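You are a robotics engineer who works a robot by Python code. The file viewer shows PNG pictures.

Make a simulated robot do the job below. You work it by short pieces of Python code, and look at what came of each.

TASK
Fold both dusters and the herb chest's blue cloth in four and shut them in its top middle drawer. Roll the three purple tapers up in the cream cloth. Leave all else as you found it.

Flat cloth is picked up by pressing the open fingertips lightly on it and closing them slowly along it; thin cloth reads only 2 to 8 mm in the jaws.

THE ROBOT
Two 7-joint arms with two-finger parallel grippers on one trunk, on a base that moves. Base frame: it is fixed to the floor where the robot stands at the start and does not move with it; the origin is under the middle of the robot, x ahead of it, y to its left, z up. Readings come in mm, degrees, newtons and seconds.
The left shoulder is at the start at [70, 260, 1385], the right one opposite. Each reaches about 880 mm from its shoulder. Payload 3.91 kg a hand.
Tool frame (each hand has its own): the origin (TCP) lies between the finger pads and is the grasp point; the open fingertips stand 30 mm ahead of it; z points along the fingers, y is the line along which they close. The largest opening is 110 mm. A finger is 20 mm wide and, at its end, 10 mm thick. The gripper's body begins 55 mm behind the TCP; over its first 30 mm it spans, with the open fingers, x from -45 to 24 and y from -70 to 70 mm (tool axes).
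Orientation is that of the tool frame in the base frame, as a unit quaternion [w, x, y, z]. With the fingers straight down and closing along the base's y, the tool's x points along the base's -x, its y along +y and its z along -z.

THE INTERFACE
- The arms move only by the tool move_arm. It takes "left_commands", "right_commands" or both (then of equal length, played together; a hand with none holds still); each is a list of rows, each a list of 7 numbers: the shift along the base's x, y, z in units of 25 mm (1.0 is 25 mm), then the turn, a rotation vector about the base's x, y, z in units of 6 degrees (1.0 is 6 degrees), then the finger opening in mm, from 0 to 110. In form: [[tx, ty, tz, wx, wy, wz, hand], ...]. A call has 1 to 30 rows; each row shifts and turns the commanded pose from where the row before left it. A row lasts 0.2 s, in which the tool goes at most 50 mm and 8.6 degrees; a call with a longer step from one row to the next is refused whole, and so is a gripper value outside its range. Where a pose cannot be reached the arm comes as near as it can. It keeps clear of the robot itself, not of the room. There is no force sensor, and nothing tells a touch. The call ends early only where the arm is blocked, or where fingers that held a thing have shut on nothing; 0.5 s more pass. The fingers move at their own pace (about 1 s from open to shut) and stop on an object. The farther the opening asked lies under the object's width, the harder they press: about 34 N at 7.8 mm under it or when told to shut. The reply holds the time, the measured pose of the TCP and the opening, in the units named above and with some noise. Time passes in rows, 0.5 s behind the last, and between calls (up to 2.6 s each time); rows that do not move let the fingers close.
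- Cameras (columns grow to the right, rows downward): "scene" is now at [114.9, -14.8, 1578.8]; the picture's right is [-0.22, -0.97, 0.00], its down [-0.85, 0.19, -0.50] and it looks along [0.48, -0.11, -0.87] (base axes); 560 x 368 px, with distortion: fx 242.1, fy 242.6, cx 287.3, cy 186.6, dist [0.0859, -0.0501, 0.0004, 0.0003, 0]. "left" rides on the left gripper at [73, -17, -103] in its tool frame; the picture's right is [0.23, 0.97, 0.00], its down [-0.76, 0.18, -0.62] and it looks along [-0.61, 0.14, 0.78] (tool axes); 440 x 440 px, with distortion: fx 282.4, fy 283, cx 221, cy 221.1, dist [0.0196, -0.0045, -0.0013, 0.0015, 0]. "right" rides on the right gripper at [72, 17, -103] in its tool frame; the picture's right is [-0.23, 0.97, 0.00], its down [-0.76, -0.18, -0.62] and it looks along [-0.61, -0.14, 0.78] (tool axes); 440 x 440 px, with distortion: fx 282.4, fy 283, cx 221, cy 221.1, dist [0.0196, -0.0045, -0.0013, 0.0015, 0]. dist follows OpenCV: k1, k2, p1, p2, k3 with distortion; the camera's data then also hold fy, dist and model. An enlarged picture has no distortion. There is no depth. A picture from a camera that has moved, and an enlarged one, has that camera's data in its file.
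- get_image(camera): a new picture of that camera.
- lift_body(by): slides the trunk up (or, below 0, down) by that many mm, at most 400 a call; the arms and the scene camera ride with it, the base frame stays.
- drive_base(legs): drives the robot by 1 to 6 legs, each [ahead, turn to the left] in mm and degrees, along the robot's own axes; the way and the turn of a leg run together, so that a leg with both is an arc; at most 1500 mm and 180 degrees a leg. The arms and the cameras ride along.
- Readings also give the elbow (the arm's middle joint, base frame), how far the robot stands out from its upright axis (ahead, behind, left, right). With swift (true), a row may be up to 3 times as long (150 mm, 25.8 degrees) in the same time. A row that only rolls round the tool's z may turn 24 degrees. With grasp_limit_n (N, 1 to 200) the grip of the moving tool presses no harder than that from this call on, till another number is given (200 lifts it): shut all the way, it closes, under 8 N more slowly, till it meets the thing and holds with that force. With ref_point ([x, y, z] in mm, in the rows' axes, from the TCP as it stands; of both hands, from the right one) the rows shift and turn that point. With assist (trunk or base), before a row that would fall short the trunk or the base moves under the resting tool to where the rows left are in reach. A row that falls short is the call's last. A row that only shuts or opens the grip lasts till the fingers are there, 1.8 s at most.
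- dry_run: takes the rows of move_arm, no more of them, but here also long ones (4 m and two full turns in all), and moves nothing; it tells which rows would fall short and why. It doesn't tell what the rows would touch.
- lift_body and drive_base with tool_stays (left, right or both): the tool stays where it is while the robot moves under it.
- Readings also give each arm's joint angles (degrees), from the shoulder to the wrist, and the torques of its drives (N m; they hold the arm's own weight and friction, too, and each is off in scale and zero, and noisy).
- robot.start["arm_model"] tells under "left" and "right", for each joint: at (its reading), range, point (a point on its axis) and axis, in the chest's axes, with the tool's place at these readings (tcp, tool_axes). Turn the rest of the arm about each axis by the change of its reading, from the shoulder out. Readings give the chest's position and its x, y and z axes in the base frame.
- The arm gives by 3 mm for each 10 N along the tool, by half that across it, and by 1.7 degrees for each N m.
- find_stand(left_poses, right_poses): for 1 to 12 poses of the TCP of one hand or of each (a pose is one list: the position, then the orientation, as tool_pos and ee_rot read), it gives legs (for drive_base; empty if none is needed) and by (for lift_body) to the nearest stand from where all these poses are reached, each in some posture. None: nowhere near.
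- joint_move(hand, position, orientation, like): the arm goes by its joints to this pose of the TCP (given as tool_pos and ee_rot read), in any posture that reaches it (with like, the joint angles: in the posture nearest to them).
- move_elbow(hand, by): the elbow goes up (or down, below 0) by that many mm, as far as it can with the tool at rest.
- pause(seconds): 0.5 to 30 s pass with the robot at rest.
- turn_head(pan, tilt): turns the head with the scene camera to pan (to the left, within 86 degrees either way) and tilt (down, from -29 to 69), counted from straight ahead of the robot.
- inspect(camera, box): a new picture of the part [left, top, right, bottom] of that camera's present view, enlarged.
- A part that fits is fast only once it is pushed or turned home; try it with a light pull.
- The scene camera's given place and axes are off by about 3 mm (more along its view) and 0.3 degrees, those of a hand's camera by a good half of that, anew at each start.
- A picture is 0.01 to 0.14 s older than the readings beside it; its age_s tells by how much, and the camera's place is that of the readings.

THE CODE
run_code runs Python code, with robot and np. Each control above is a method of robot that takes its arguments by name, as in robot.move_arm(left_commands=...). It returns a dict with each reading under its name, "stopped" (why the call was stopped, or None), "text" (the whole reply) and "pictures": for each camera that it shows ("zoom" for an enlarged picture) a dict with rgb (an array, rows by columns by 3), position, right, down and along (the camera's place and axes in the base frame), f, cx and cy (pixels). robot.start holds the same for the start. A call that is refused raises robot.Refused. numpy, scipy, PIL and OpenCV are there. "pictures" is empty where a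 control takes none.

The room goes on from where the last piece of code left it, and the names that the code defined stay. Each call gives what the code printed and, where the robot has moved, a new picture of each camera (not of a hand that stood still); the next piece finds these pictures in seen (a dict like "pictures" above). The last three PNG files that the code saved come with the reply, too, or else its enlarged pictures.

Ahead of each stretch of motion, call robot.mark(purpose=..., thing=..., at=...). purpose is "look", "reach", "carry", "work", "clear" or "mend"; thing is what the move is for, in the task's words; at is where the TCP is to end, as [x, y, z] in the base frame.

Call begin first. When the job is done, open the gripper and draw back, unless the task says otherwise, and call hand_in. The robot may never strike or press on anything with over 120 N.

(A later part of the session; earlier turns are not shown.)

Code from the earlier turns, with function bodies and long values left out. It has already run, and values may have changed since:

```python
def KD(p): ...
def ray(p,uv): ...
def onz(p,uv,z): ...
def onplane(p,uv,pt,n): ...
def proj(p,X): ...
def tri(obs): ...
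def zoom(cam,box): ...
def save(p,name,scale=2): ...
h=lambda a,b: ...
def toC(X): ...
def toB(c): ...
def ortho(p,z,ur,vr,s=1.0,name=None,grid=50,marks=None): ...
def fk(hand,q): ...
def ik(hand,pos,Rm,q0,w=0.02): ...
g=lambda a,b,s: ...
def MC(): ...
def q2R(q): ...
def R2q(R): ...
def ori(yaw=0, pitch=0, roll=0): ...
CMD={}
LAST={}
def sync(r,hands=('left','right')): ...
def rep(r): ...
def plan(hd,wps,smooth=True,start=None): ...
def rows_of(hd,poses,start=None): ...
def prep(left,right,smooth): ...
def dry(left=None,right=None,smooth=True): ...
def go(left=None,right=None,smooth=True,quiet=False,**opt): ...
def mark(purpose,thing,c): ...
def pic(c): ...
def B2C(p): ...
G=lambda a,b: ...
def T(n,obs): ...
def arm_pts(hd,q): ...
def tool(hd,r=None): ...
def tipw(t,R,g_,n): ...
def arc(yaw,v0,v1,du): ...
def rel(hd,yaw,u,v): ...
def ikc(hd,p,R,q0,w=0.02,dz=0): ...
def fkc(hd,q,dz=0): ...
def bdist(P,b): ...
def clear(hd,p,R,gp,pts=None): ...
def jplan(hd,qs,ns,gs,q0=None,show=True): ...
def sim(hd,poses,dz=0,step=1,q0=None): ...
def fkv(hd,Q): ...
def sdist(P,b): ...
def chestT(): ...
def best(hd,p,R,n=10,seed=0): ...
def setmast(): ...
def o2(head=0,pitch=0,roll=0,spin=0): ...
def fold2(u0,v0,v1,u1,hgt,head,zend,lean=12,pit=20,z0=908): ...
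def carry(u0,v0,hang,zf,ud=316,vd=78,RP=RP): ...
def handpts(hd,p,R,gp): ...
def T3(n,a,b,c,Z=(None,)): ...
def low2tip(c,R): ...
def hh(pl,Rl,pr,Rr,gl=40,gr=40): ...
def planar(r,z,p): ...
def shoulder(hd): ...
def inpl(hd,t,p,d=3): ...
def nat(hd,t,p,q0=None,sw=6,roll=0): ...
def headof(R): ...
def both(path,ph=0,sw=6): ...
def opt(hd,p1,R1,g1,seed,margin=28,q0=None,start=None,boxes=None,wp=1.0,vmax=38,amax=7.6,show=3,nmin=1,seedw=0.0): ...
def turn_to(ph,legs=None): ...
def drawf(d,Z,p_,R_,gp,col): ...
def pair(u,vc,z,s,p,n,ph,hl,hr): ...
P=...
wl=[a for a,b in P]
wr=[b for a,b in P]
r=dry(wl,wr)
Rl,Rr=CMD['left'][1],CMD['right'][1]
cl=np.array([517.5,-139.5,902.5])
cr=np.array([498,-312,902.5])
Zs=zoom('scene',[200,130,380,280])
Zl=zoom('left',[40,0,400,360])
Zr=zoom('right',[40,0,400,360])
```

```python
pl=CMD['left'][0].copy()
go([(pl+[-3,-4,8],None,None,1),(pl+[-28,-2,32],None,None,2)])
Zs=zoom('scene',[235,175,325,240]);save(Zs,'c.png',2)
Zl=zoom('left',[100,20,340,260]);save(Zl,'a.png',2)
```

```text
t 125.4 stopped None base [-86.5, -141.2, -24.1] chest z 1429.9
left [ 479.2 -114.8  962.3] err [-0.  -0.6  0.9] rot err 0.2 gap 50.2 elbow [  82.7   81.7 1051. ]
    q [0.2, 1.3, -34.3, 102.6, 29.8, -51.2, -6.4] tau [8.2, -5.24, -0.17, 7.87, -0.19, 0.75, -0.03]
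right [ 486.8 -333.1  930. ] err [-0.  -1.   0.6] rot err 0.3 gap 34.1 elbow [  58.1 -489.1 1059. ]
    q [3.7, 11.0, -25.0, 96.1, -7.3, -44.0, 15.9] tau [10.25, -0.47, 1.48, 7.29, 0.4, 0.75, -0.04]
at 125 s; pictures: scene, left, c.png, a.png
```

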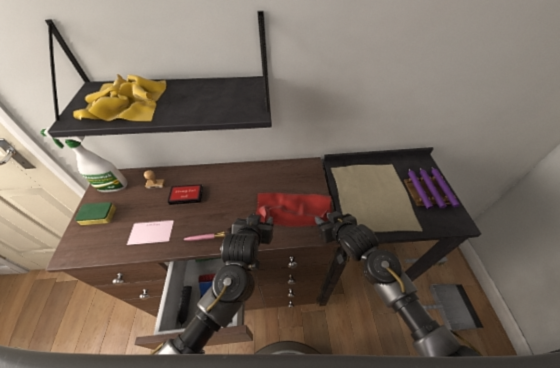

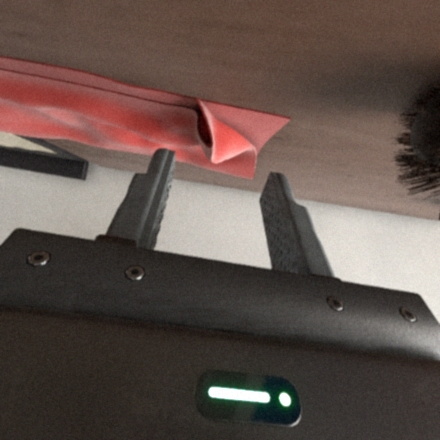

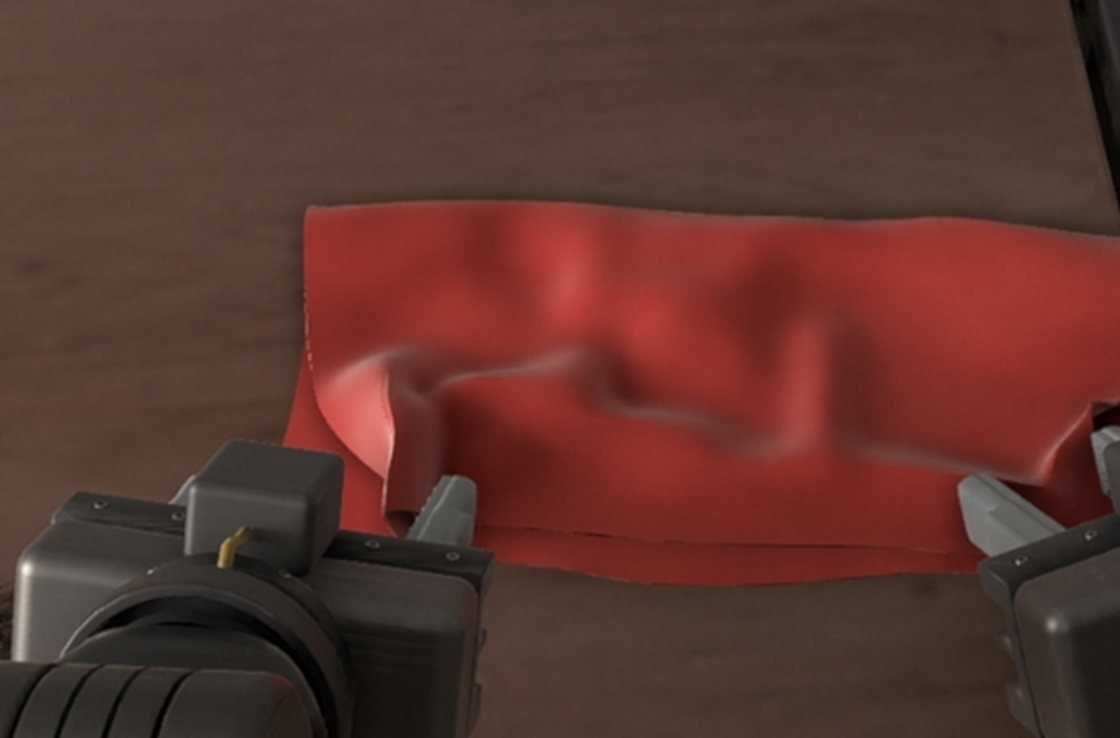

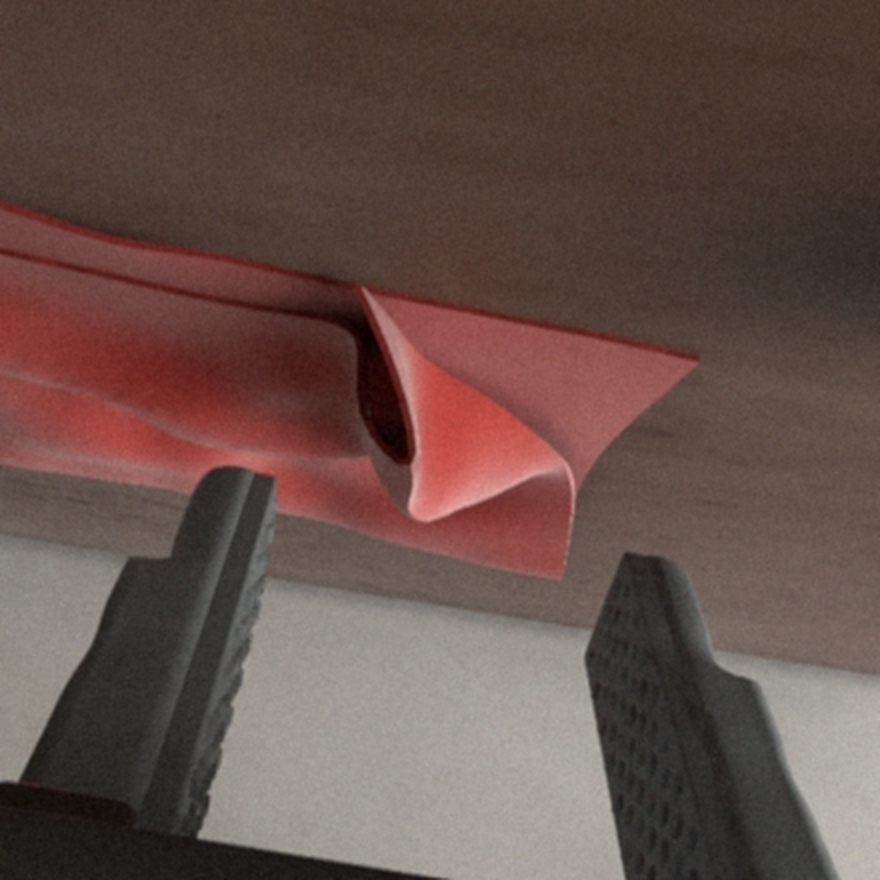

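```python
for n,uv,z in [('tip',(362,288),903.5),('lower FL',(698,357),902.5),('lower edge',(250,265),902.5),('upper edge',(320,318),904),('upper edge',(100,266),904),('left edge',(425,362),903.5),('left edge',(560,460),904)]:
    print(n,toC(onz(Zl,h(*uv),z)))
T('apex front',[(Zl,h(407,462)),(Zs,h(388,512))]);T('apex back',[(Zl,h(420,520)),(Zs,h(385,368))])
print([toC(onz(Zs,h(*uv),904.5)) for uv in [(520,532),(520,560),(750,545),(750,583),(950,550),(950,574)]])
```

```text
tip [ 504.5 -141.   903.5]
lower FL [515.4 -89.2 902.5]
lower edge [ 503.8 -158.6  902.5]
upper edge [ 516. -150.  904.]
upper edge [ 507.4 -184.   904. ]
left edge [ 529.5 -134.3  903.5]
left edge [ 570.9 -110.   904. ]
apex front [ 504.3 -130.7  928.5] [1.2, 1.2]
apex back [ 556.  -133.4  925. ] [1.2, 1.2]
[array([ 507.6, -169.8,  904.5]), array([ 498.1, -169.3,  904.5]), array([ 497.2, -238.3,  904.5]), array([ 484.5, -236.9,  904.5]), array([ 490.4, -297.7,  904.5]), array([ 482.4, -296.5,  904.5])]
at 125 s; pictures: none, as the robot has not moved
```

```python
Rw=o2(-12,40)
mark('mend','red duster',[505,-98,935])
wl=[tipw(low2tip([507,-166,925],Rw),Rw,6,4),tipw(low2tip([512,-166,905],Rw),Rw,6,2),tipw(low2tip([523,-100,905],Rw),Rw,6,7),tipw(low2tip([521,-92,925],Rw),Rw,6,1),tipw(low2tip([490,-85,960],Rw),Rw,6,2)]
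wr=[(CMD['right'][0]-[0,0,2.5],None,None,2)]
r=dry(wl,wr,smooth=False)
if 'every' in r['text']:
    go(wl,wr,smooth=False)
    Zs=zoom('scene',[235,175,345,245]);save(Zs,'c.png',2)
    Zl=zoom('left',[40,0,340,300]);save(Zl,'a.png',2)
```

```text
left_commands 16 max step 23.6 mm 2.5 deg
right_commands 16 max step 1.2 mm 0.0 deg
every row is in reach
t 129.3 stopped None base [-86.5, -141.2, -24.1] chest z 1429.9
left [478.6 -83.  990. ] err [-0.  -0.4  0.6] rot err 0.2 gap 5.9 elbow [ 119.5   94.6 1056. ]
    q [5.7, 3.8, -36.8, 108.6, 43.9, -70.7, -15.2] tau [9.55, -4.18, 0.48, 7.27, -0.21, 0.5, -0.04]
right [ 486.4 -332.8  929.2] err [-0.4 -0.7  2.3] rot err 0.5 gap 34.1 elbow [  56.8 -488.5 1058. ]
    q [3.6, 11.0, -25.1, 95.9, -7.0, -43.6, 15.6] tau [8.59, 0.0, 1.31, 5.01, 0.12, 0.18, 0.01]
at 129 s; pictures: scene, left, c.png, a.png
```

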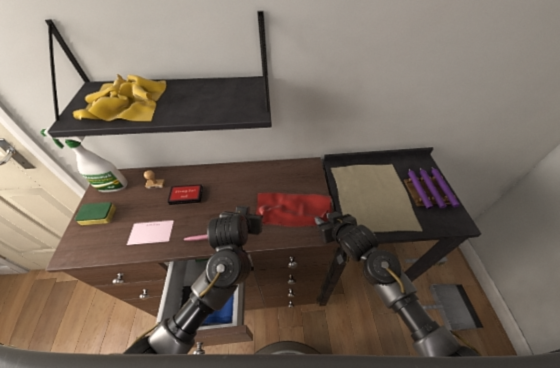

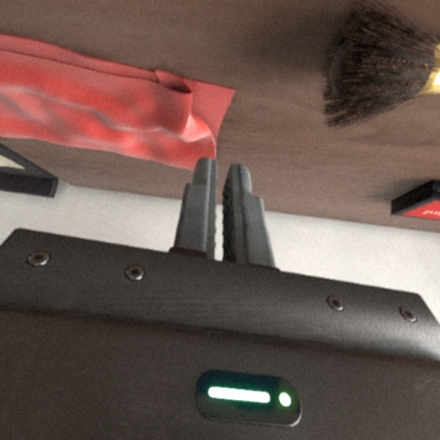

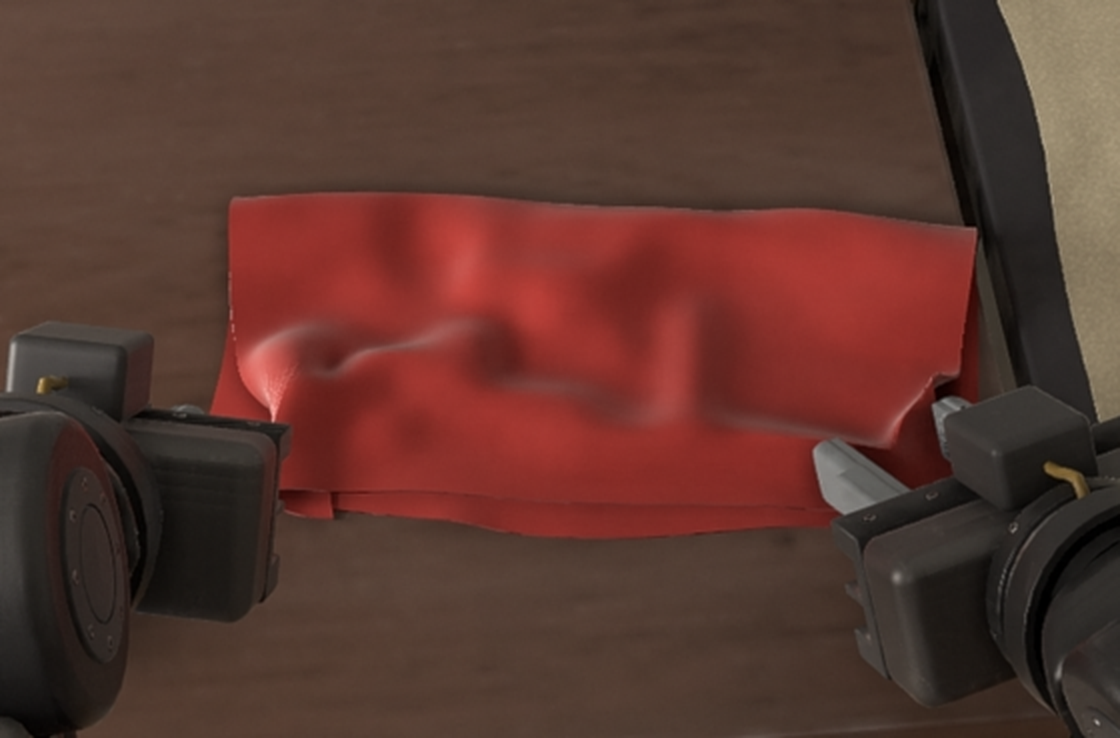

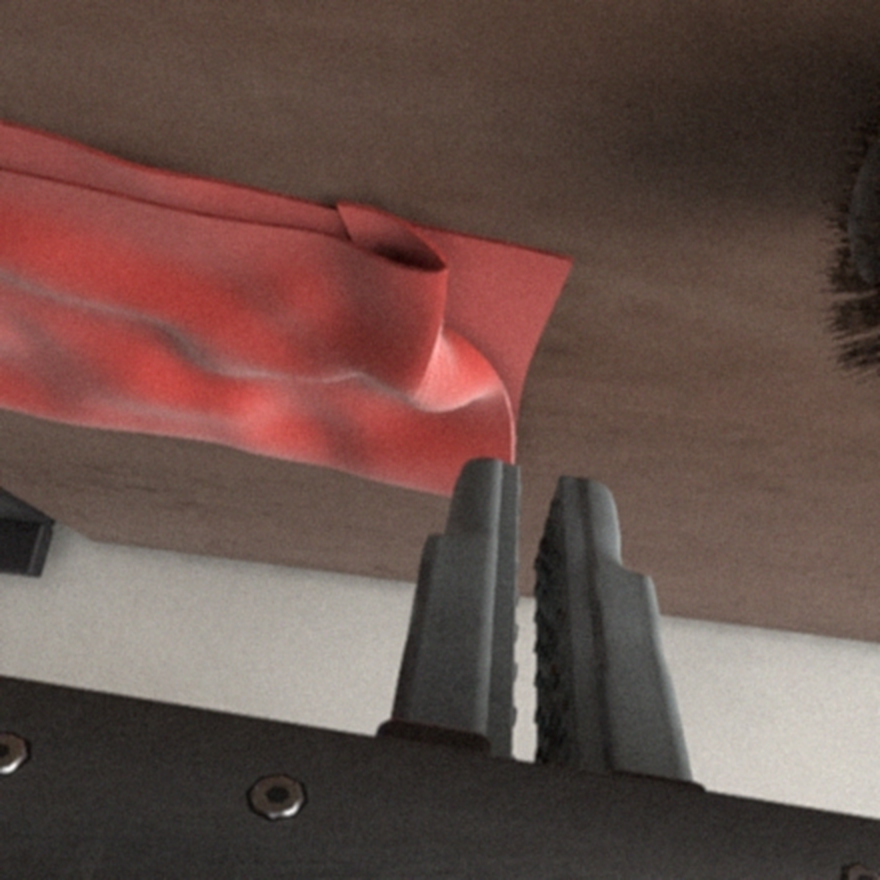

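```python
for n,uv,z in [('tip',(337,204),904),('lower FL',(572,260),902.5),('tip meets upper',(351,240),904.5),('fold front',(445,268),909),('flap front',(400,222),904)]:
    print(n,toC(onz(Zl,h(*uv),z)))
print([toC(onz(Zs,h(*uv),904)) for uv in [(333,519),(332,492),(290,514)]])
Rw=o2(-10,48)
go([tipw(low2tip([503,-125,928],Rw),Rw,6,3),tipw(low2tip([505,-147,910],Rw),Rw,6,2)])
Zl=zoom('left',[140,70,300,230]);save(Zl,'a.png',2)
```

```text
tip [ 503.8 -137.4  904. ]
lower FL [515.7 -88.5 902.5]
tip meets upper [ 513.9 -136.9  904.5]
fold front [ 513.9 -115.3  909. ]
flap front [ 507.3 -124.8  904. ]
[array([ 499.3, -139.5,  904. ]), array([ 509.6, -139.5,  904. ]), array([ 502.5, -125.2,  904. ])]
t 130.8 stopped None base [-86.5, -141.2, -24.1] chest z 1429.9
left [ 489.5 -144.3  938.1] err [-0.1 -0.1  0.6] rot err 0.3 gap 5.9 elbow [ 104.    47.9 1056. ]
    q [4.1, -3.3, -38.5, 92.5, 38.4, -48.3, -6.9] tau [9.21, -7.59, -0.75, 7.95, -0.17, 0.56, -0.07]
right [ 486.5 -332.8  929.2] err [-0.3 -0.7  2.3] rot err 0.5 gap 34.1 elbow [  56.8 -488.5 1058. ]
    q [3.6, 11.0, -25.1, 95.9, -7.0, -43.6, 15.6] tau [8.43, 0.24, 1.08, 5.02, 0.14, 0.24, -0.01]
at 131 s; pictures: scene, left, a.png
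```

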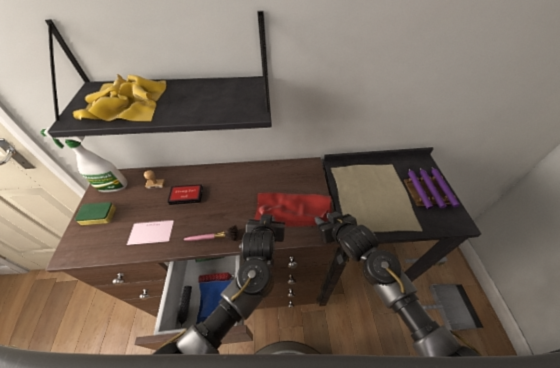

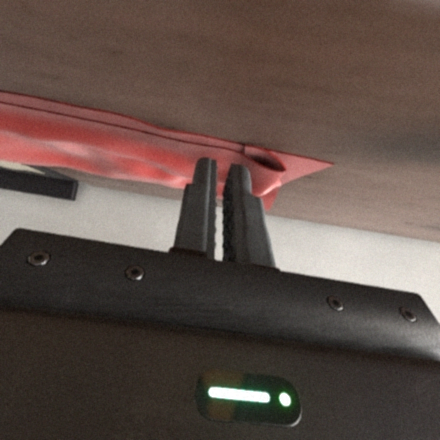

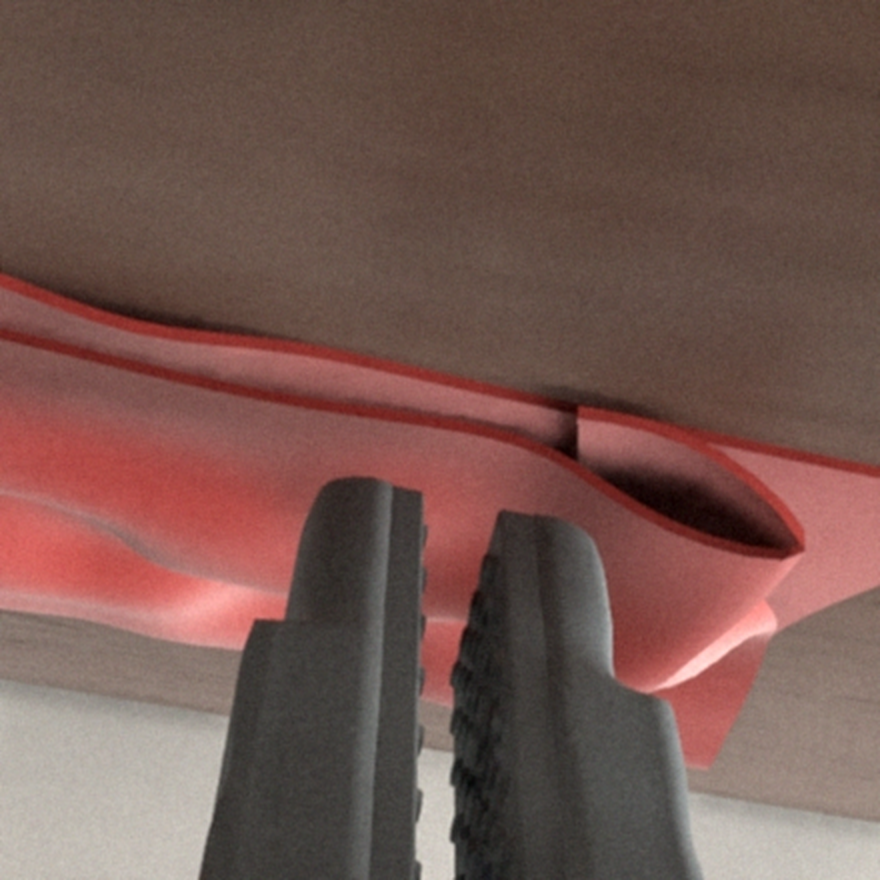

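```python
p_,R_=tool('left');gp=LAST['left_finger_gap']/2
print([proj(Zl,p_+R_@np.array([10,y,30]))*2+.5 for y in (-gp,gp)],'seen (420,490) (500,511)')
def cor(Z,cam):
    Z=dict(Z);Z['position']=Z['position']-{'left':2.0,'right':0.4}[cam]*Z['down'];return Z
for n,uv,z in [('tip',(579,418),903.9),('upper edge',(579,462),906.5),('flap front',(700,448),904.5),('fold',(803,547),910),('lower',(870,475),902.6)]:
    print(n,toC(onz(Zl,h(*uv),z)),toC(onz(cor(Zl,'left'),h(*uv),z)))
```

```text
[array([444.8, 468.5]), array([506.7, 481.8])] seen (420,490) (500,511)
tip [ 504.7 -138.4  903.9] [ 498.9 -138.8  903.9]
upper edge [ 509.3 -137.7  906.5] [ 503.1 -138.1  906.5]
flap front [ 505.9 -126.8  904.5] [ 500.1 -127.7  904.5]
fold [ 513.7 -114.7  910. ] [ 506.7 -116.2  910. ]
lower [ 511.6 -109.8  902.6] [ 505.7 -111.3  902.6]
at 131 s; pictures: none, as the robot has not moved
```

```python
go([tipw(low2tip([501,-143,907],Rw),Rw,None,1),tipw(low2tip([501,-143,900.8],Rw),Rw,None,2)],smooth=False)
Zl=zoom('left',[140,70,300,230]);save(Zl,'a.png',2)
go([tipw(low2tip([502,-113,900.8],Rw),Rw,None,5)],smooth=False)
Zl=zoom('left',[140,70,300,230]);save(Zl,'b.png',2)
```

```text
t 131.7 stopped None base [-86.5, -141.2, -24.1] chest z 1429.9
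left [ 485.1 -140.4  929.2] err [-0.6 -0.1  0.9] rot err 0.3 gap 5.9 elbow [  98.6   51.3 1055. ]
    q [3.2, -2.8, -38.1, 92.1, 37.1, -47.0, -5.7] tau [7.85, -6.96, -0.44, 7.8, -0.19, 0.55, -0.02]
right [ 486.4 -332.8  929.2] err [-0.4 -0.7  2.3] rot err 0.5 gap 34.1 elbow [  56.8 -488.5 1058.9]
    q [3.6, 11.0, -25.1, 95.9, -7.0, -43.6, 15.6] tau [8.46, 0.08, 1.09, 5.19, 0.15, 0.18, -0.02]
t 133.1 stopped None base [-86.5, -141.2, -24.1] chest z 1429.9
left [ 486.2 -110.1  929.4] err [-0.5  0.1  1.1] rot err 0.3 gap 5.9 elbow [  92.3   75.6 1052. ]
    q [1.7, 0.4, -35.2, 95.4, 32.6, -48.3, -3.5] tau [7.83, -4.77, 0.14, 8.14, -0.21, 0.59, 0.0]
right [ 486.5 -332.8  929.2] err [-0.3 -0.7  2.3] rot err 0.5 gap 34.1 elbow [  56.8 -488.5 1058. ]
    q [3.6, 11.0, -25.1, 95.9, -7.0, -43.5, 15.6] tau [8.09, 0.32, 0.89, 5.61, 0.16, 0.12, -0.02]
at 133 s; pictures: scene, left, a.png, b.png
```

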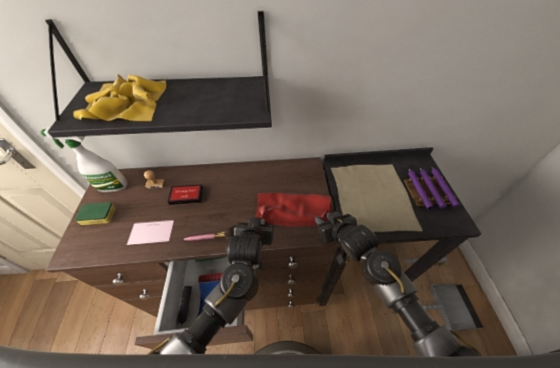

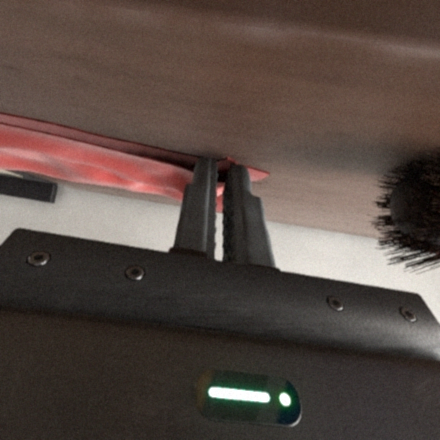

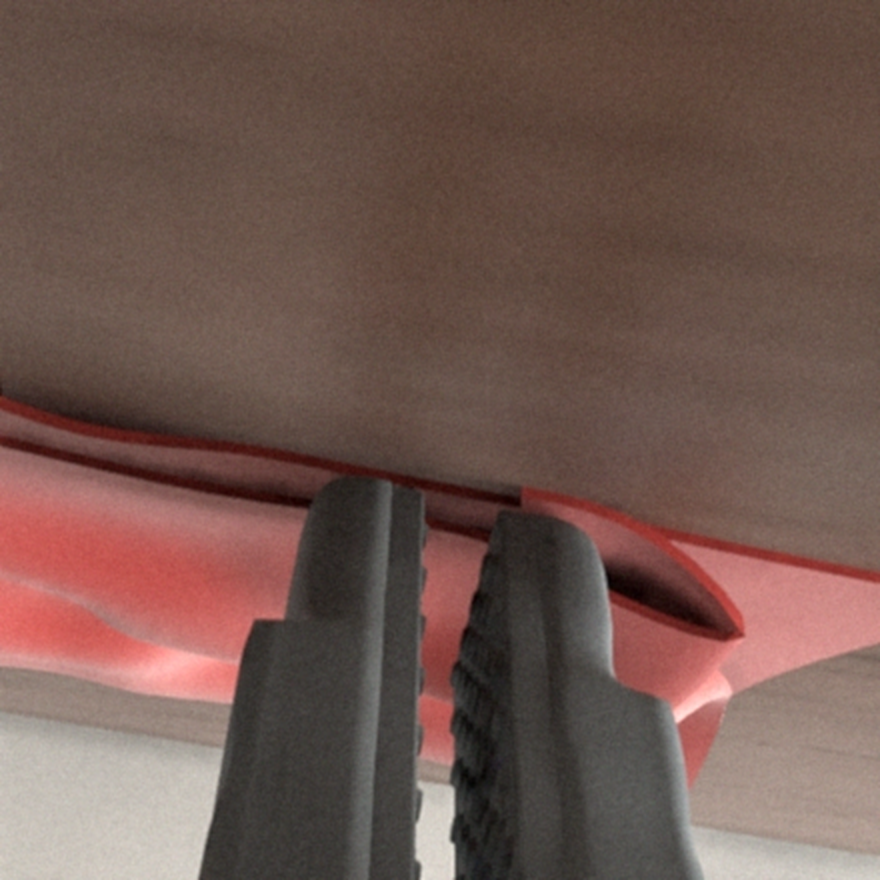

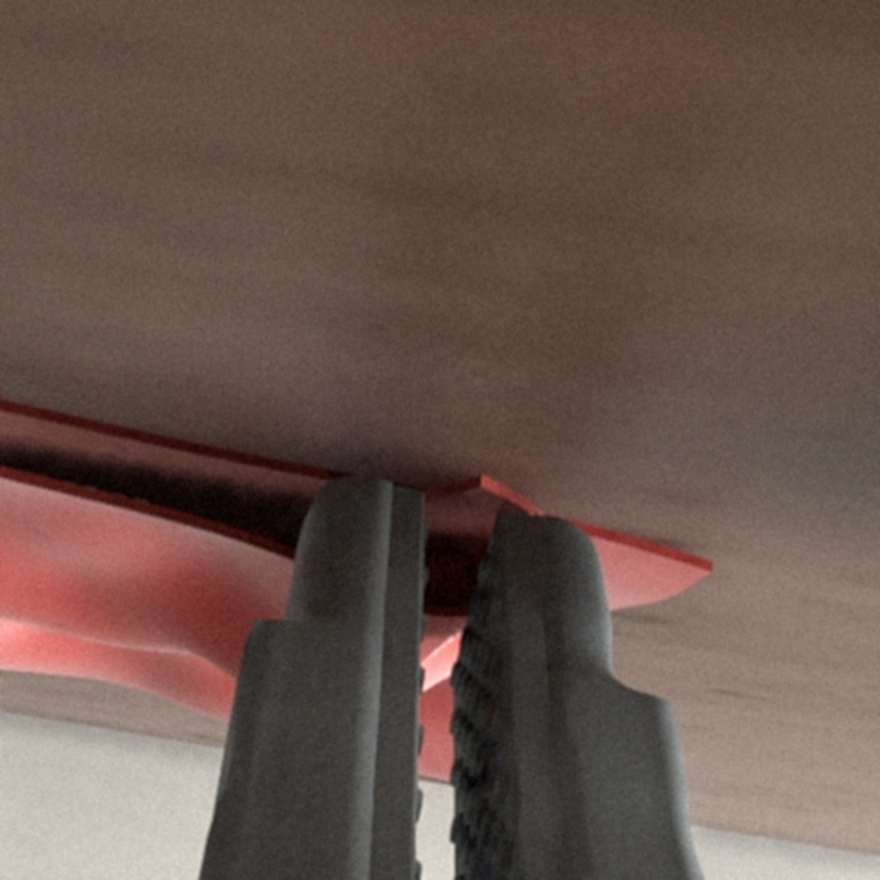

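```python
go([tipw(low2tip([505,-78,900.3],Rw),Rw,None,6)],smooth=False,quiet=True)
Zl=zoom('left',[140,70,300,230]);save(Zl,'b.png',2)
go([tipw(low2tip([503,-76,912],Rw),Rw,None,1),tipw(low2tip([480,-76,950],Rw),Rw,None,2)],smooth=False)
Zs=zoom('scene',[235,175,345,245]);save(Zs,'c.png',2)
Zl=zoom('left',[40,0,340,300]);save(Zl,'a.png',2)
```

```text
t 135.9 stopped None base [-86.5, -141.2, -24.1] chest z 1429.8
left [464.1 -73.5 977.8] err [-0.6 -0.2  0.3] rot err 0.3 gap 5.9 elbow [  77.4  106.3 1051. ]
    q [-0.9, 5.1, -36.0, 109.7, 39.2, -57.2, -10.0] tau [7.09, -3.71, 0.26, 7.64, -0.19, 0.72, -0.06]
right [ 486.5 -332.8  929.2] err [-0.3 -0.7  2.3] rot err 0.5 gap 34.1 elbow [  56.8 -488.5 1058. ]
    q [3.6, 11.0, -25.1, 95.9, -7.0, -43.6, 15.6] tau [7.97, 0.49, 0.93, 5.7, 0.12, 0.13, 0.0]
at 136 s; pictures: scene, left, b.png, c.png, a.png
```

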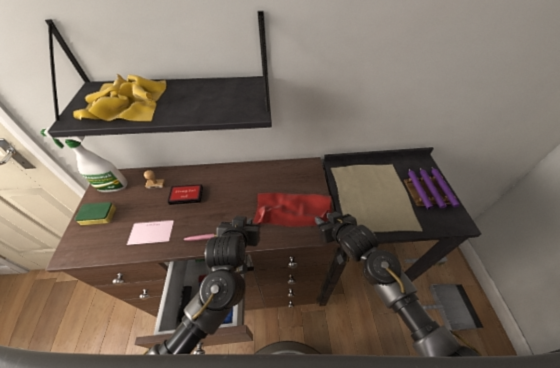

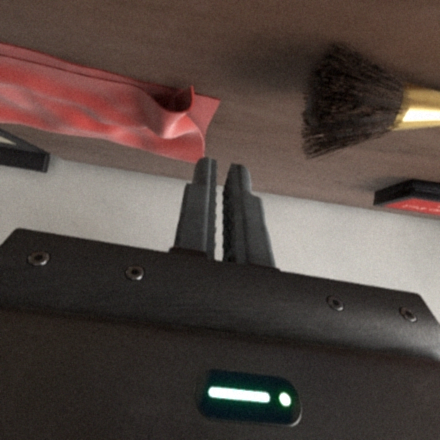

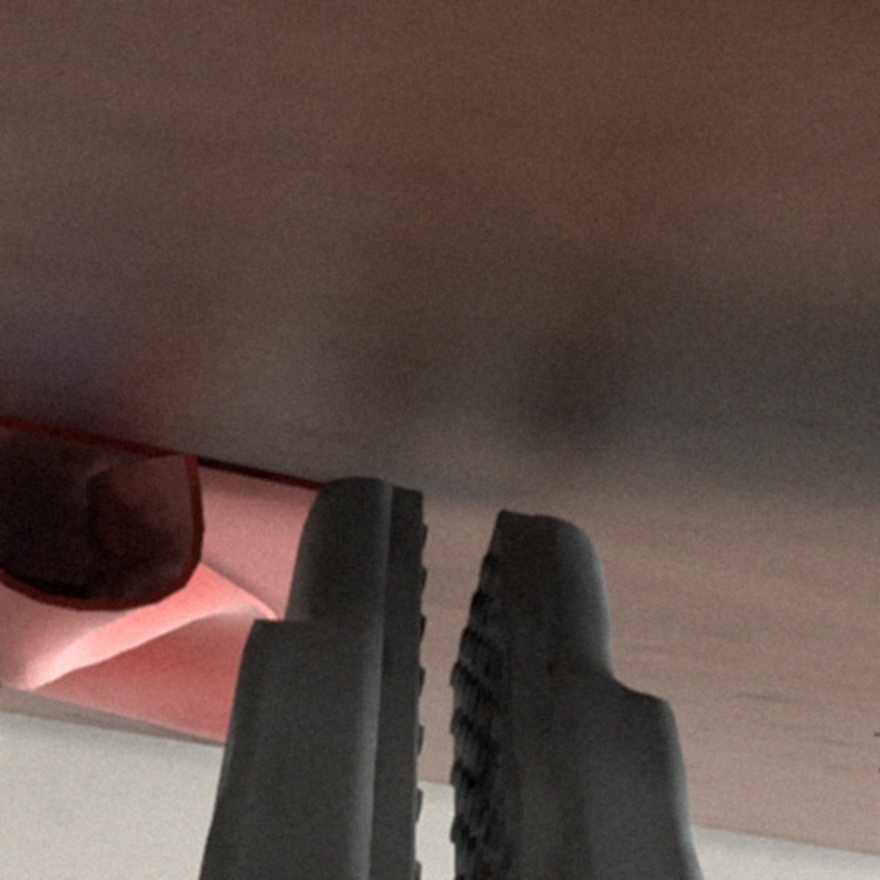

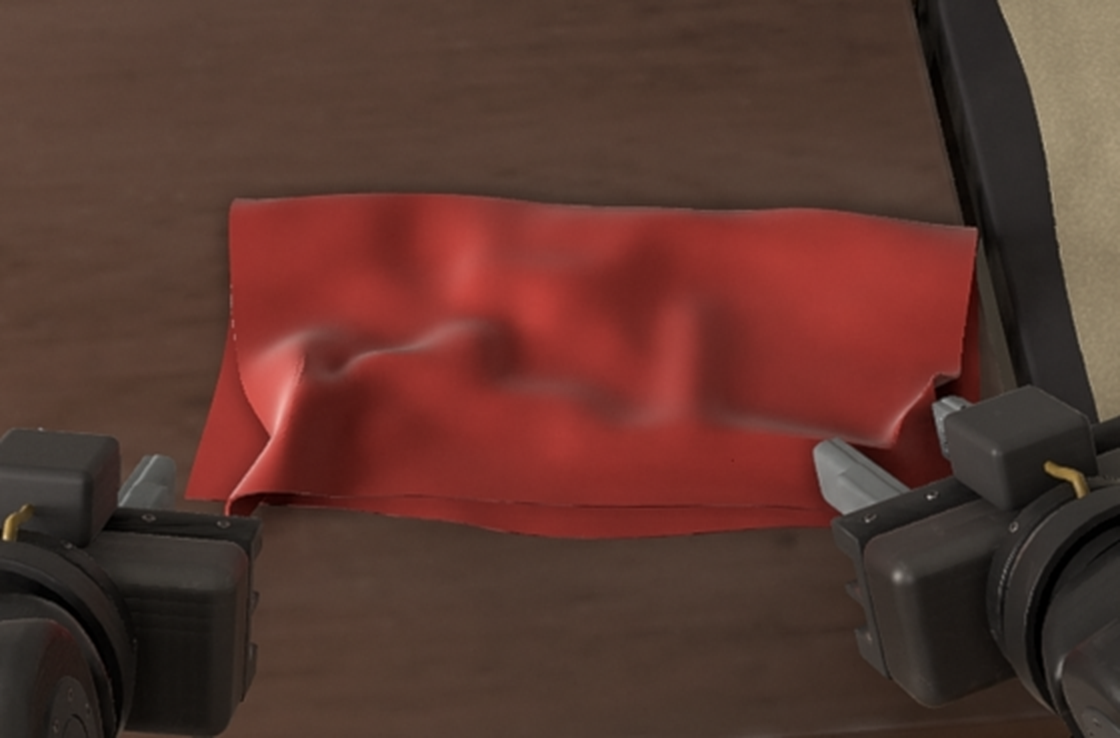

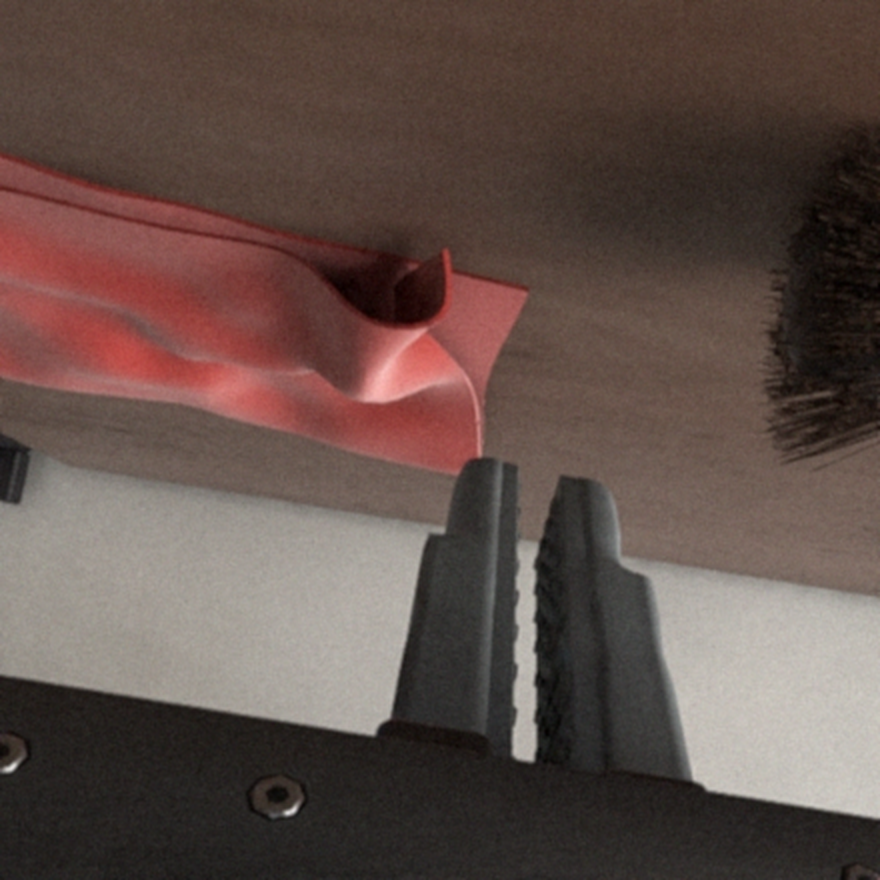

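```python
Zc=cor(Zl,'left')
print([toC(onz(Zc,h(*uv),z)) for uv,z in [((446,250),903),((528,288),902.6),((430,333),904),((400,324),917)]])
Rw=o2(-22,56)
c=np.array([508,-110,904.5])
go([tipw(low2tip(c+[-14,5,8],Rw),Rw,20,3),tipw(low2tip(c,Rw),Rw,20,2)])
Zl=zoom('left',[120,60,320,260]);save(Zl,'a.png',2)
```

```text
[array([ 500.1, -104.8,  903. ]), array([511.2, -88.3, 902.6]), array([ 538.3, -113.4,  904. ]), array([ 506.2, -112.9,  917. ])]
t 137.2 stopped None base [-86.5, -141.2, -24.1] chest z 1429.8
left [ 490.2 -103.1  930.2] err [ 0.1 -0.4  0.6] rot err 0.2 gap 19.8 elbow [  91.2  133.4 1054. ]
    q [0.7, 9.0, -32.9, 96.6, 11.0, -38.2, 8.9] tau [7.99, -2.22, 1.28, 8.47, 0.12, 0.64, 0.02]
right [ 486.5 -332.8  929.2] err [-0.3 -0.7  2.3] rot err 0.5 gap 34.1 elbow [  56.8 -488.5 1058. ]
    q [3.6, 11.0, -25.1, 95.9, -7.0, -43.6, 15.6] tau [7.95, 0.64, 1.12, 5.53, 0.11, 0.19, 0.0]
at 137 s; pictures: scene, left, a.png
```

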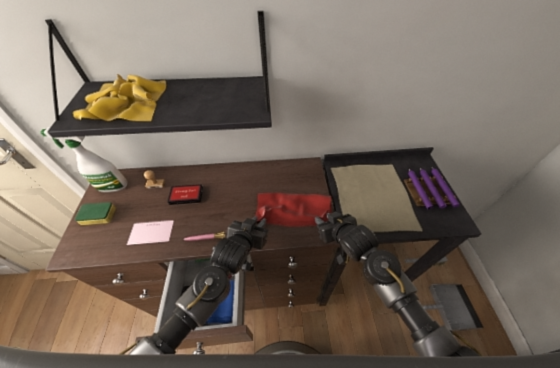

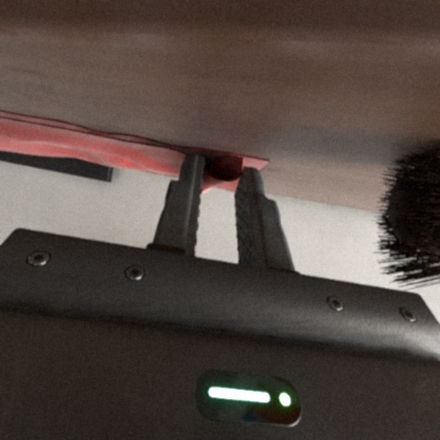

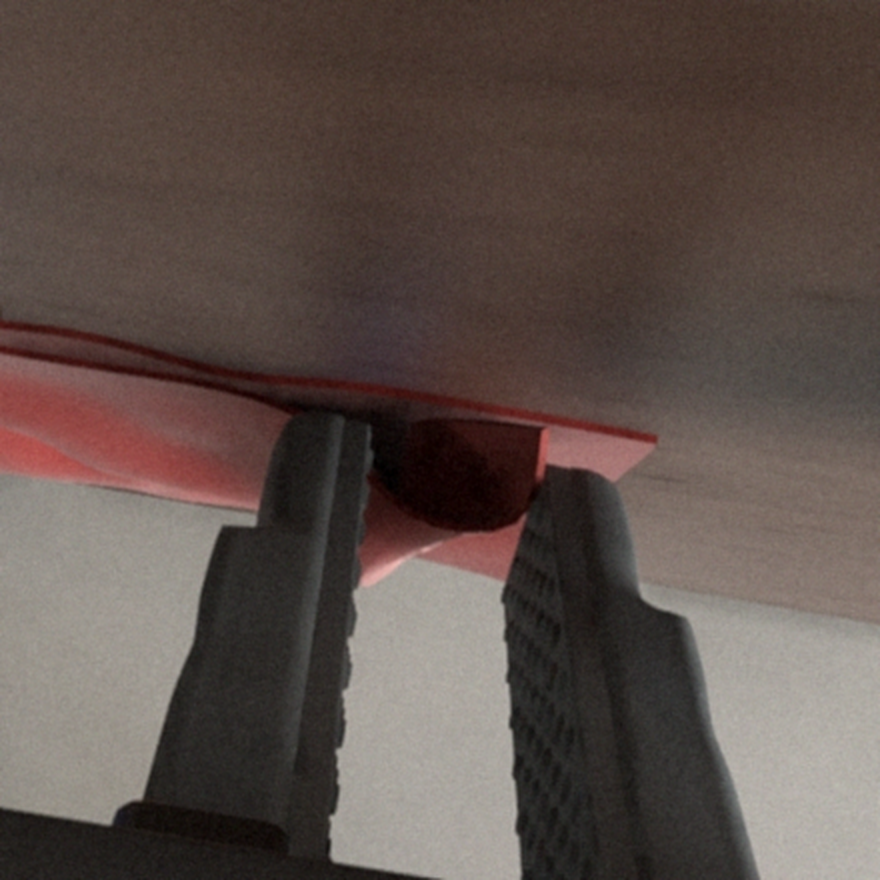

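```python
f_=np.array([np.cos(np.radians(-22)),np.sin(np.radians(-22)),0]);y_=Rw[:,1]
c2=c+9.5*y_-f_*2
go([tipw(low2tip(c-12*f_+3*y_,Rw),Rw,20,1),tipw(low2tip(c2-11*f_,Rw),Rw,12,2),tipw(low2tip(c2+[0,0,-1],Rw),Rw,12,2)],smooth=False)
Zl=zoom('left',[140,80,300,240]);save(Zl,'a.png',2)
```

```text
t 138.6 stopped None base [-86.5, -141.2, -24.1] chest z 1429.8
left [492.2 -94.1 929.5] err [ 0.4 -0.8  0.9] rot err 0.4 gap 11.8 elbow [  91.1  139.7 1055. ]
    q [0.6, 10.0, -32.0, 96.8, 9.5, -38.1, 10.1] tau [8.19, -1.92, 1.37, 8.1, 0.16, 0.77, 0.02]
right [ 486.5 -332.8  929.2] err [-0.3 -0.7  2.3] rot err 0.5 gap 34.1 elbow [  56.8 -488.5 1058. ]
    q [3.6, 11.0, -25.1, 95.9, -7.0, -43.6, 15.6] tau [8.04, 0.26, 1.09, 5.44, 0.09, 0.15, 0.02]
at 139 s; pictures: scene, left, a.png
```

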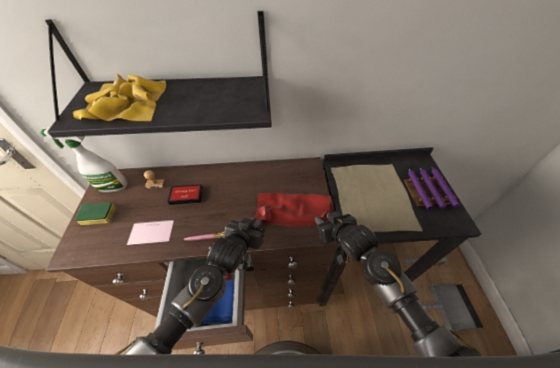

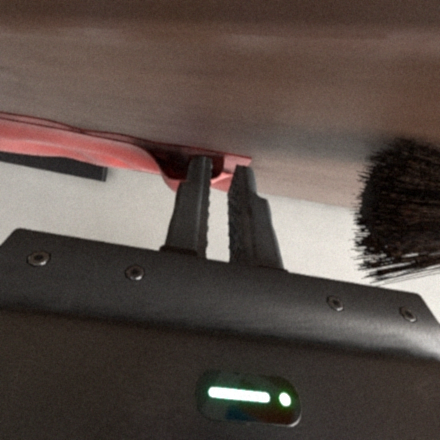

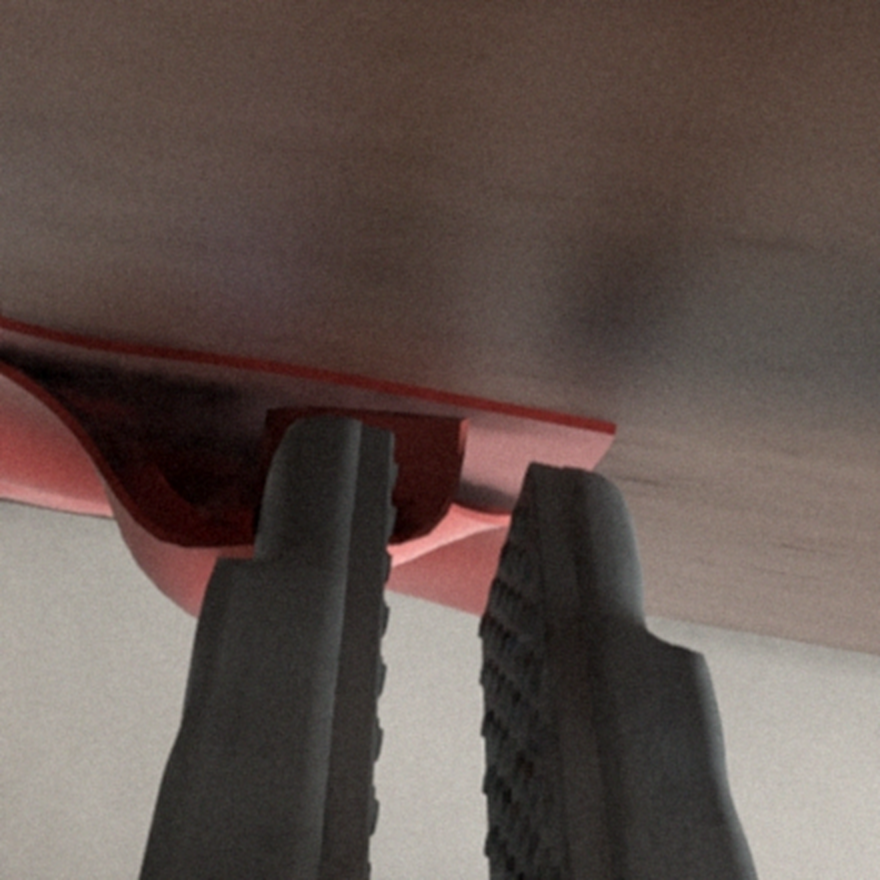

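```python
c3=c2+3*f_+[0,0,-1.5]
go([tipw(low2tip(c3,Rw),Rw,12,1),(None,None,0,1)],smooth=False)
Zl=zoom('left',[140,80,300,240]);save(Zl,'a.png',2)
if LAST['left_finger_gap']>0.3:
    go([tipw(low2tip(c3+[0,3,9],Rw),Rw,None,2),tipw(low2tip(c3+[-2,15,9],Rw),Rw,None,2)],smooth=False)
    Zl=zoom('left',[120,60,320,260]);save(Zl,'b.png',2)
    Zs=zoom('scene',[235,175,345,245]);save(Zs,'c.png',2)
```

```text
t 139.4 stopped None base [-86.5, -141.2, -24.1] chest z 1429.8
left [494.8 -95.  929.1] err [ 0.1 -0.6  1. ] rot err 0.2 gap 0.0 elbow [  93.7  138.5 1055. ]
    q [1.0, 9.9, -32.0, 96.3, 9.3, -38.0, 10.2] tau [7.62, -1.33, 1.12, 8.51, 0.34, 0.73, -0.05]
right [ 486.5 -332.8  929.2] err [-0.3 -0.7  2.3] rot err 0.5 gap 34.1 elbow [  56.8 -488.5 1058. ]
    q [3.6, 11.0, -25.1, 95.9, -7.0, -43.6, 15.6] tau [8.55, 0.16, 1.01, 5.14, 0.12, 0.24, -0.03]
at 139 s; pictures: scene, left, a.png
```

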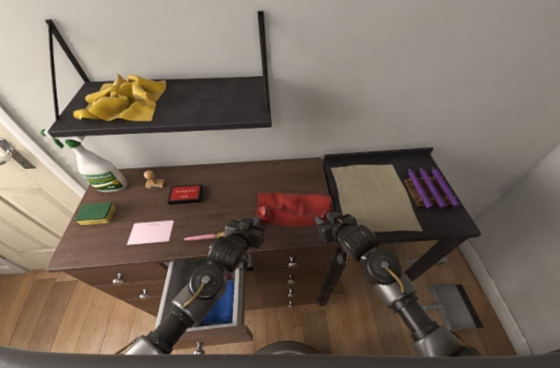

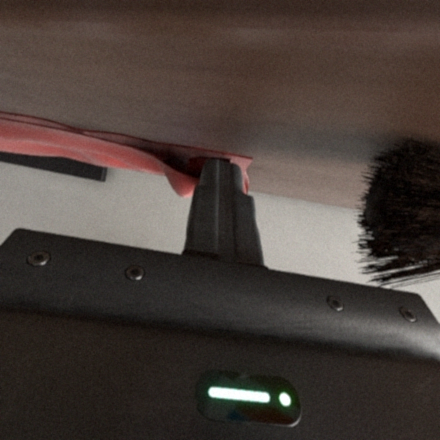

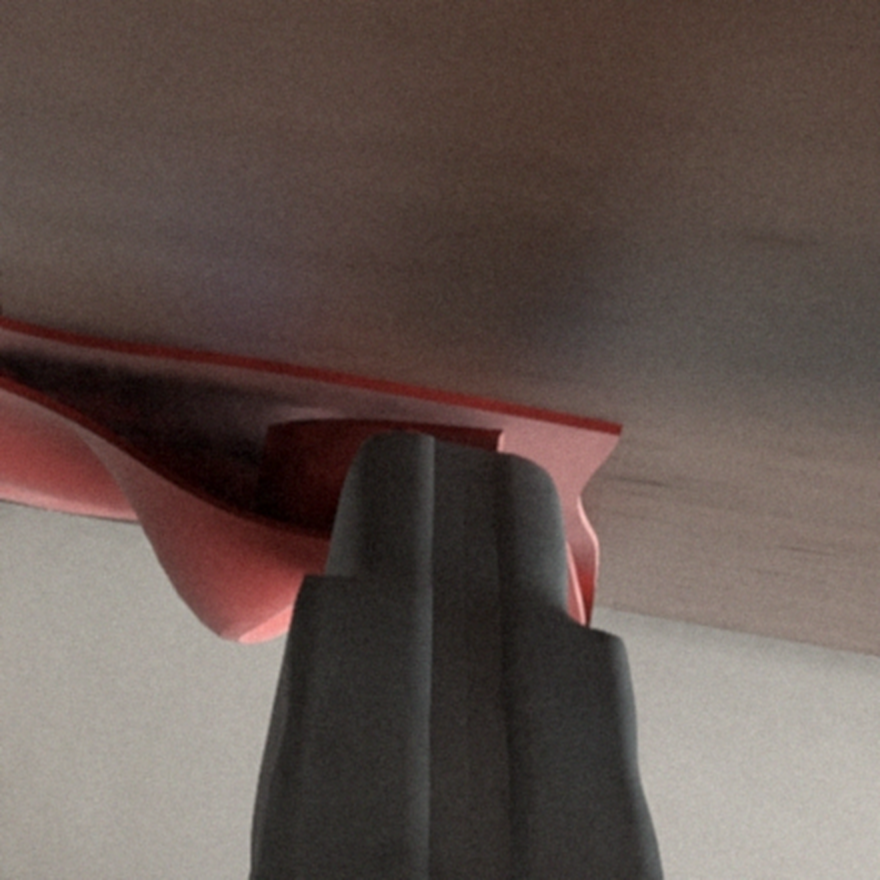

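```python
go([tipw(low2tip(c3-14*f_+[0,0,6],Rw),Rw,10,1),tipw(low2tip([475,-80,950],o2(-15,42)),o2(-15,42),24,3)],smooth=False)
Zs=zoom('scene',[235,175,345,245]);save(Zs,'c.png',2)
Zl=zoom('left',[80,20,280,220]);save(Zl,'a.png',2)
```

```text
t 140.8 stopped None base [-86.5, -141.2, -24.1] chest z 1429.4
left [462.1 -76.6 979.8] err [-0.7  0.1  0.8] rot err 0.3 gap 24.2 elbow [ 101.6  133.9 1055. ]
    q [2.5, 9.6, -36.8, 111.3, 28.3, -67.7, -0.3] tau [8.43, -1.43, 1.0, 7.58, 0.04, 0.67, -0.08]
right [ 486.4 -332.8  929.2] err [-0.4 -0.7  2.3] rot err 0.5 gap 34.1 elbow [  56.8 -488.5 1058. ]
    q [3.6, 11.0, -25.1, 96.0, -7.0, -43.6, 15.6] tau [8.58, 0.0, 0.99, 5.0, 0.15, 0.19, -0.02]
at 141 s; pictures: scene, left, c.png, a.png
```

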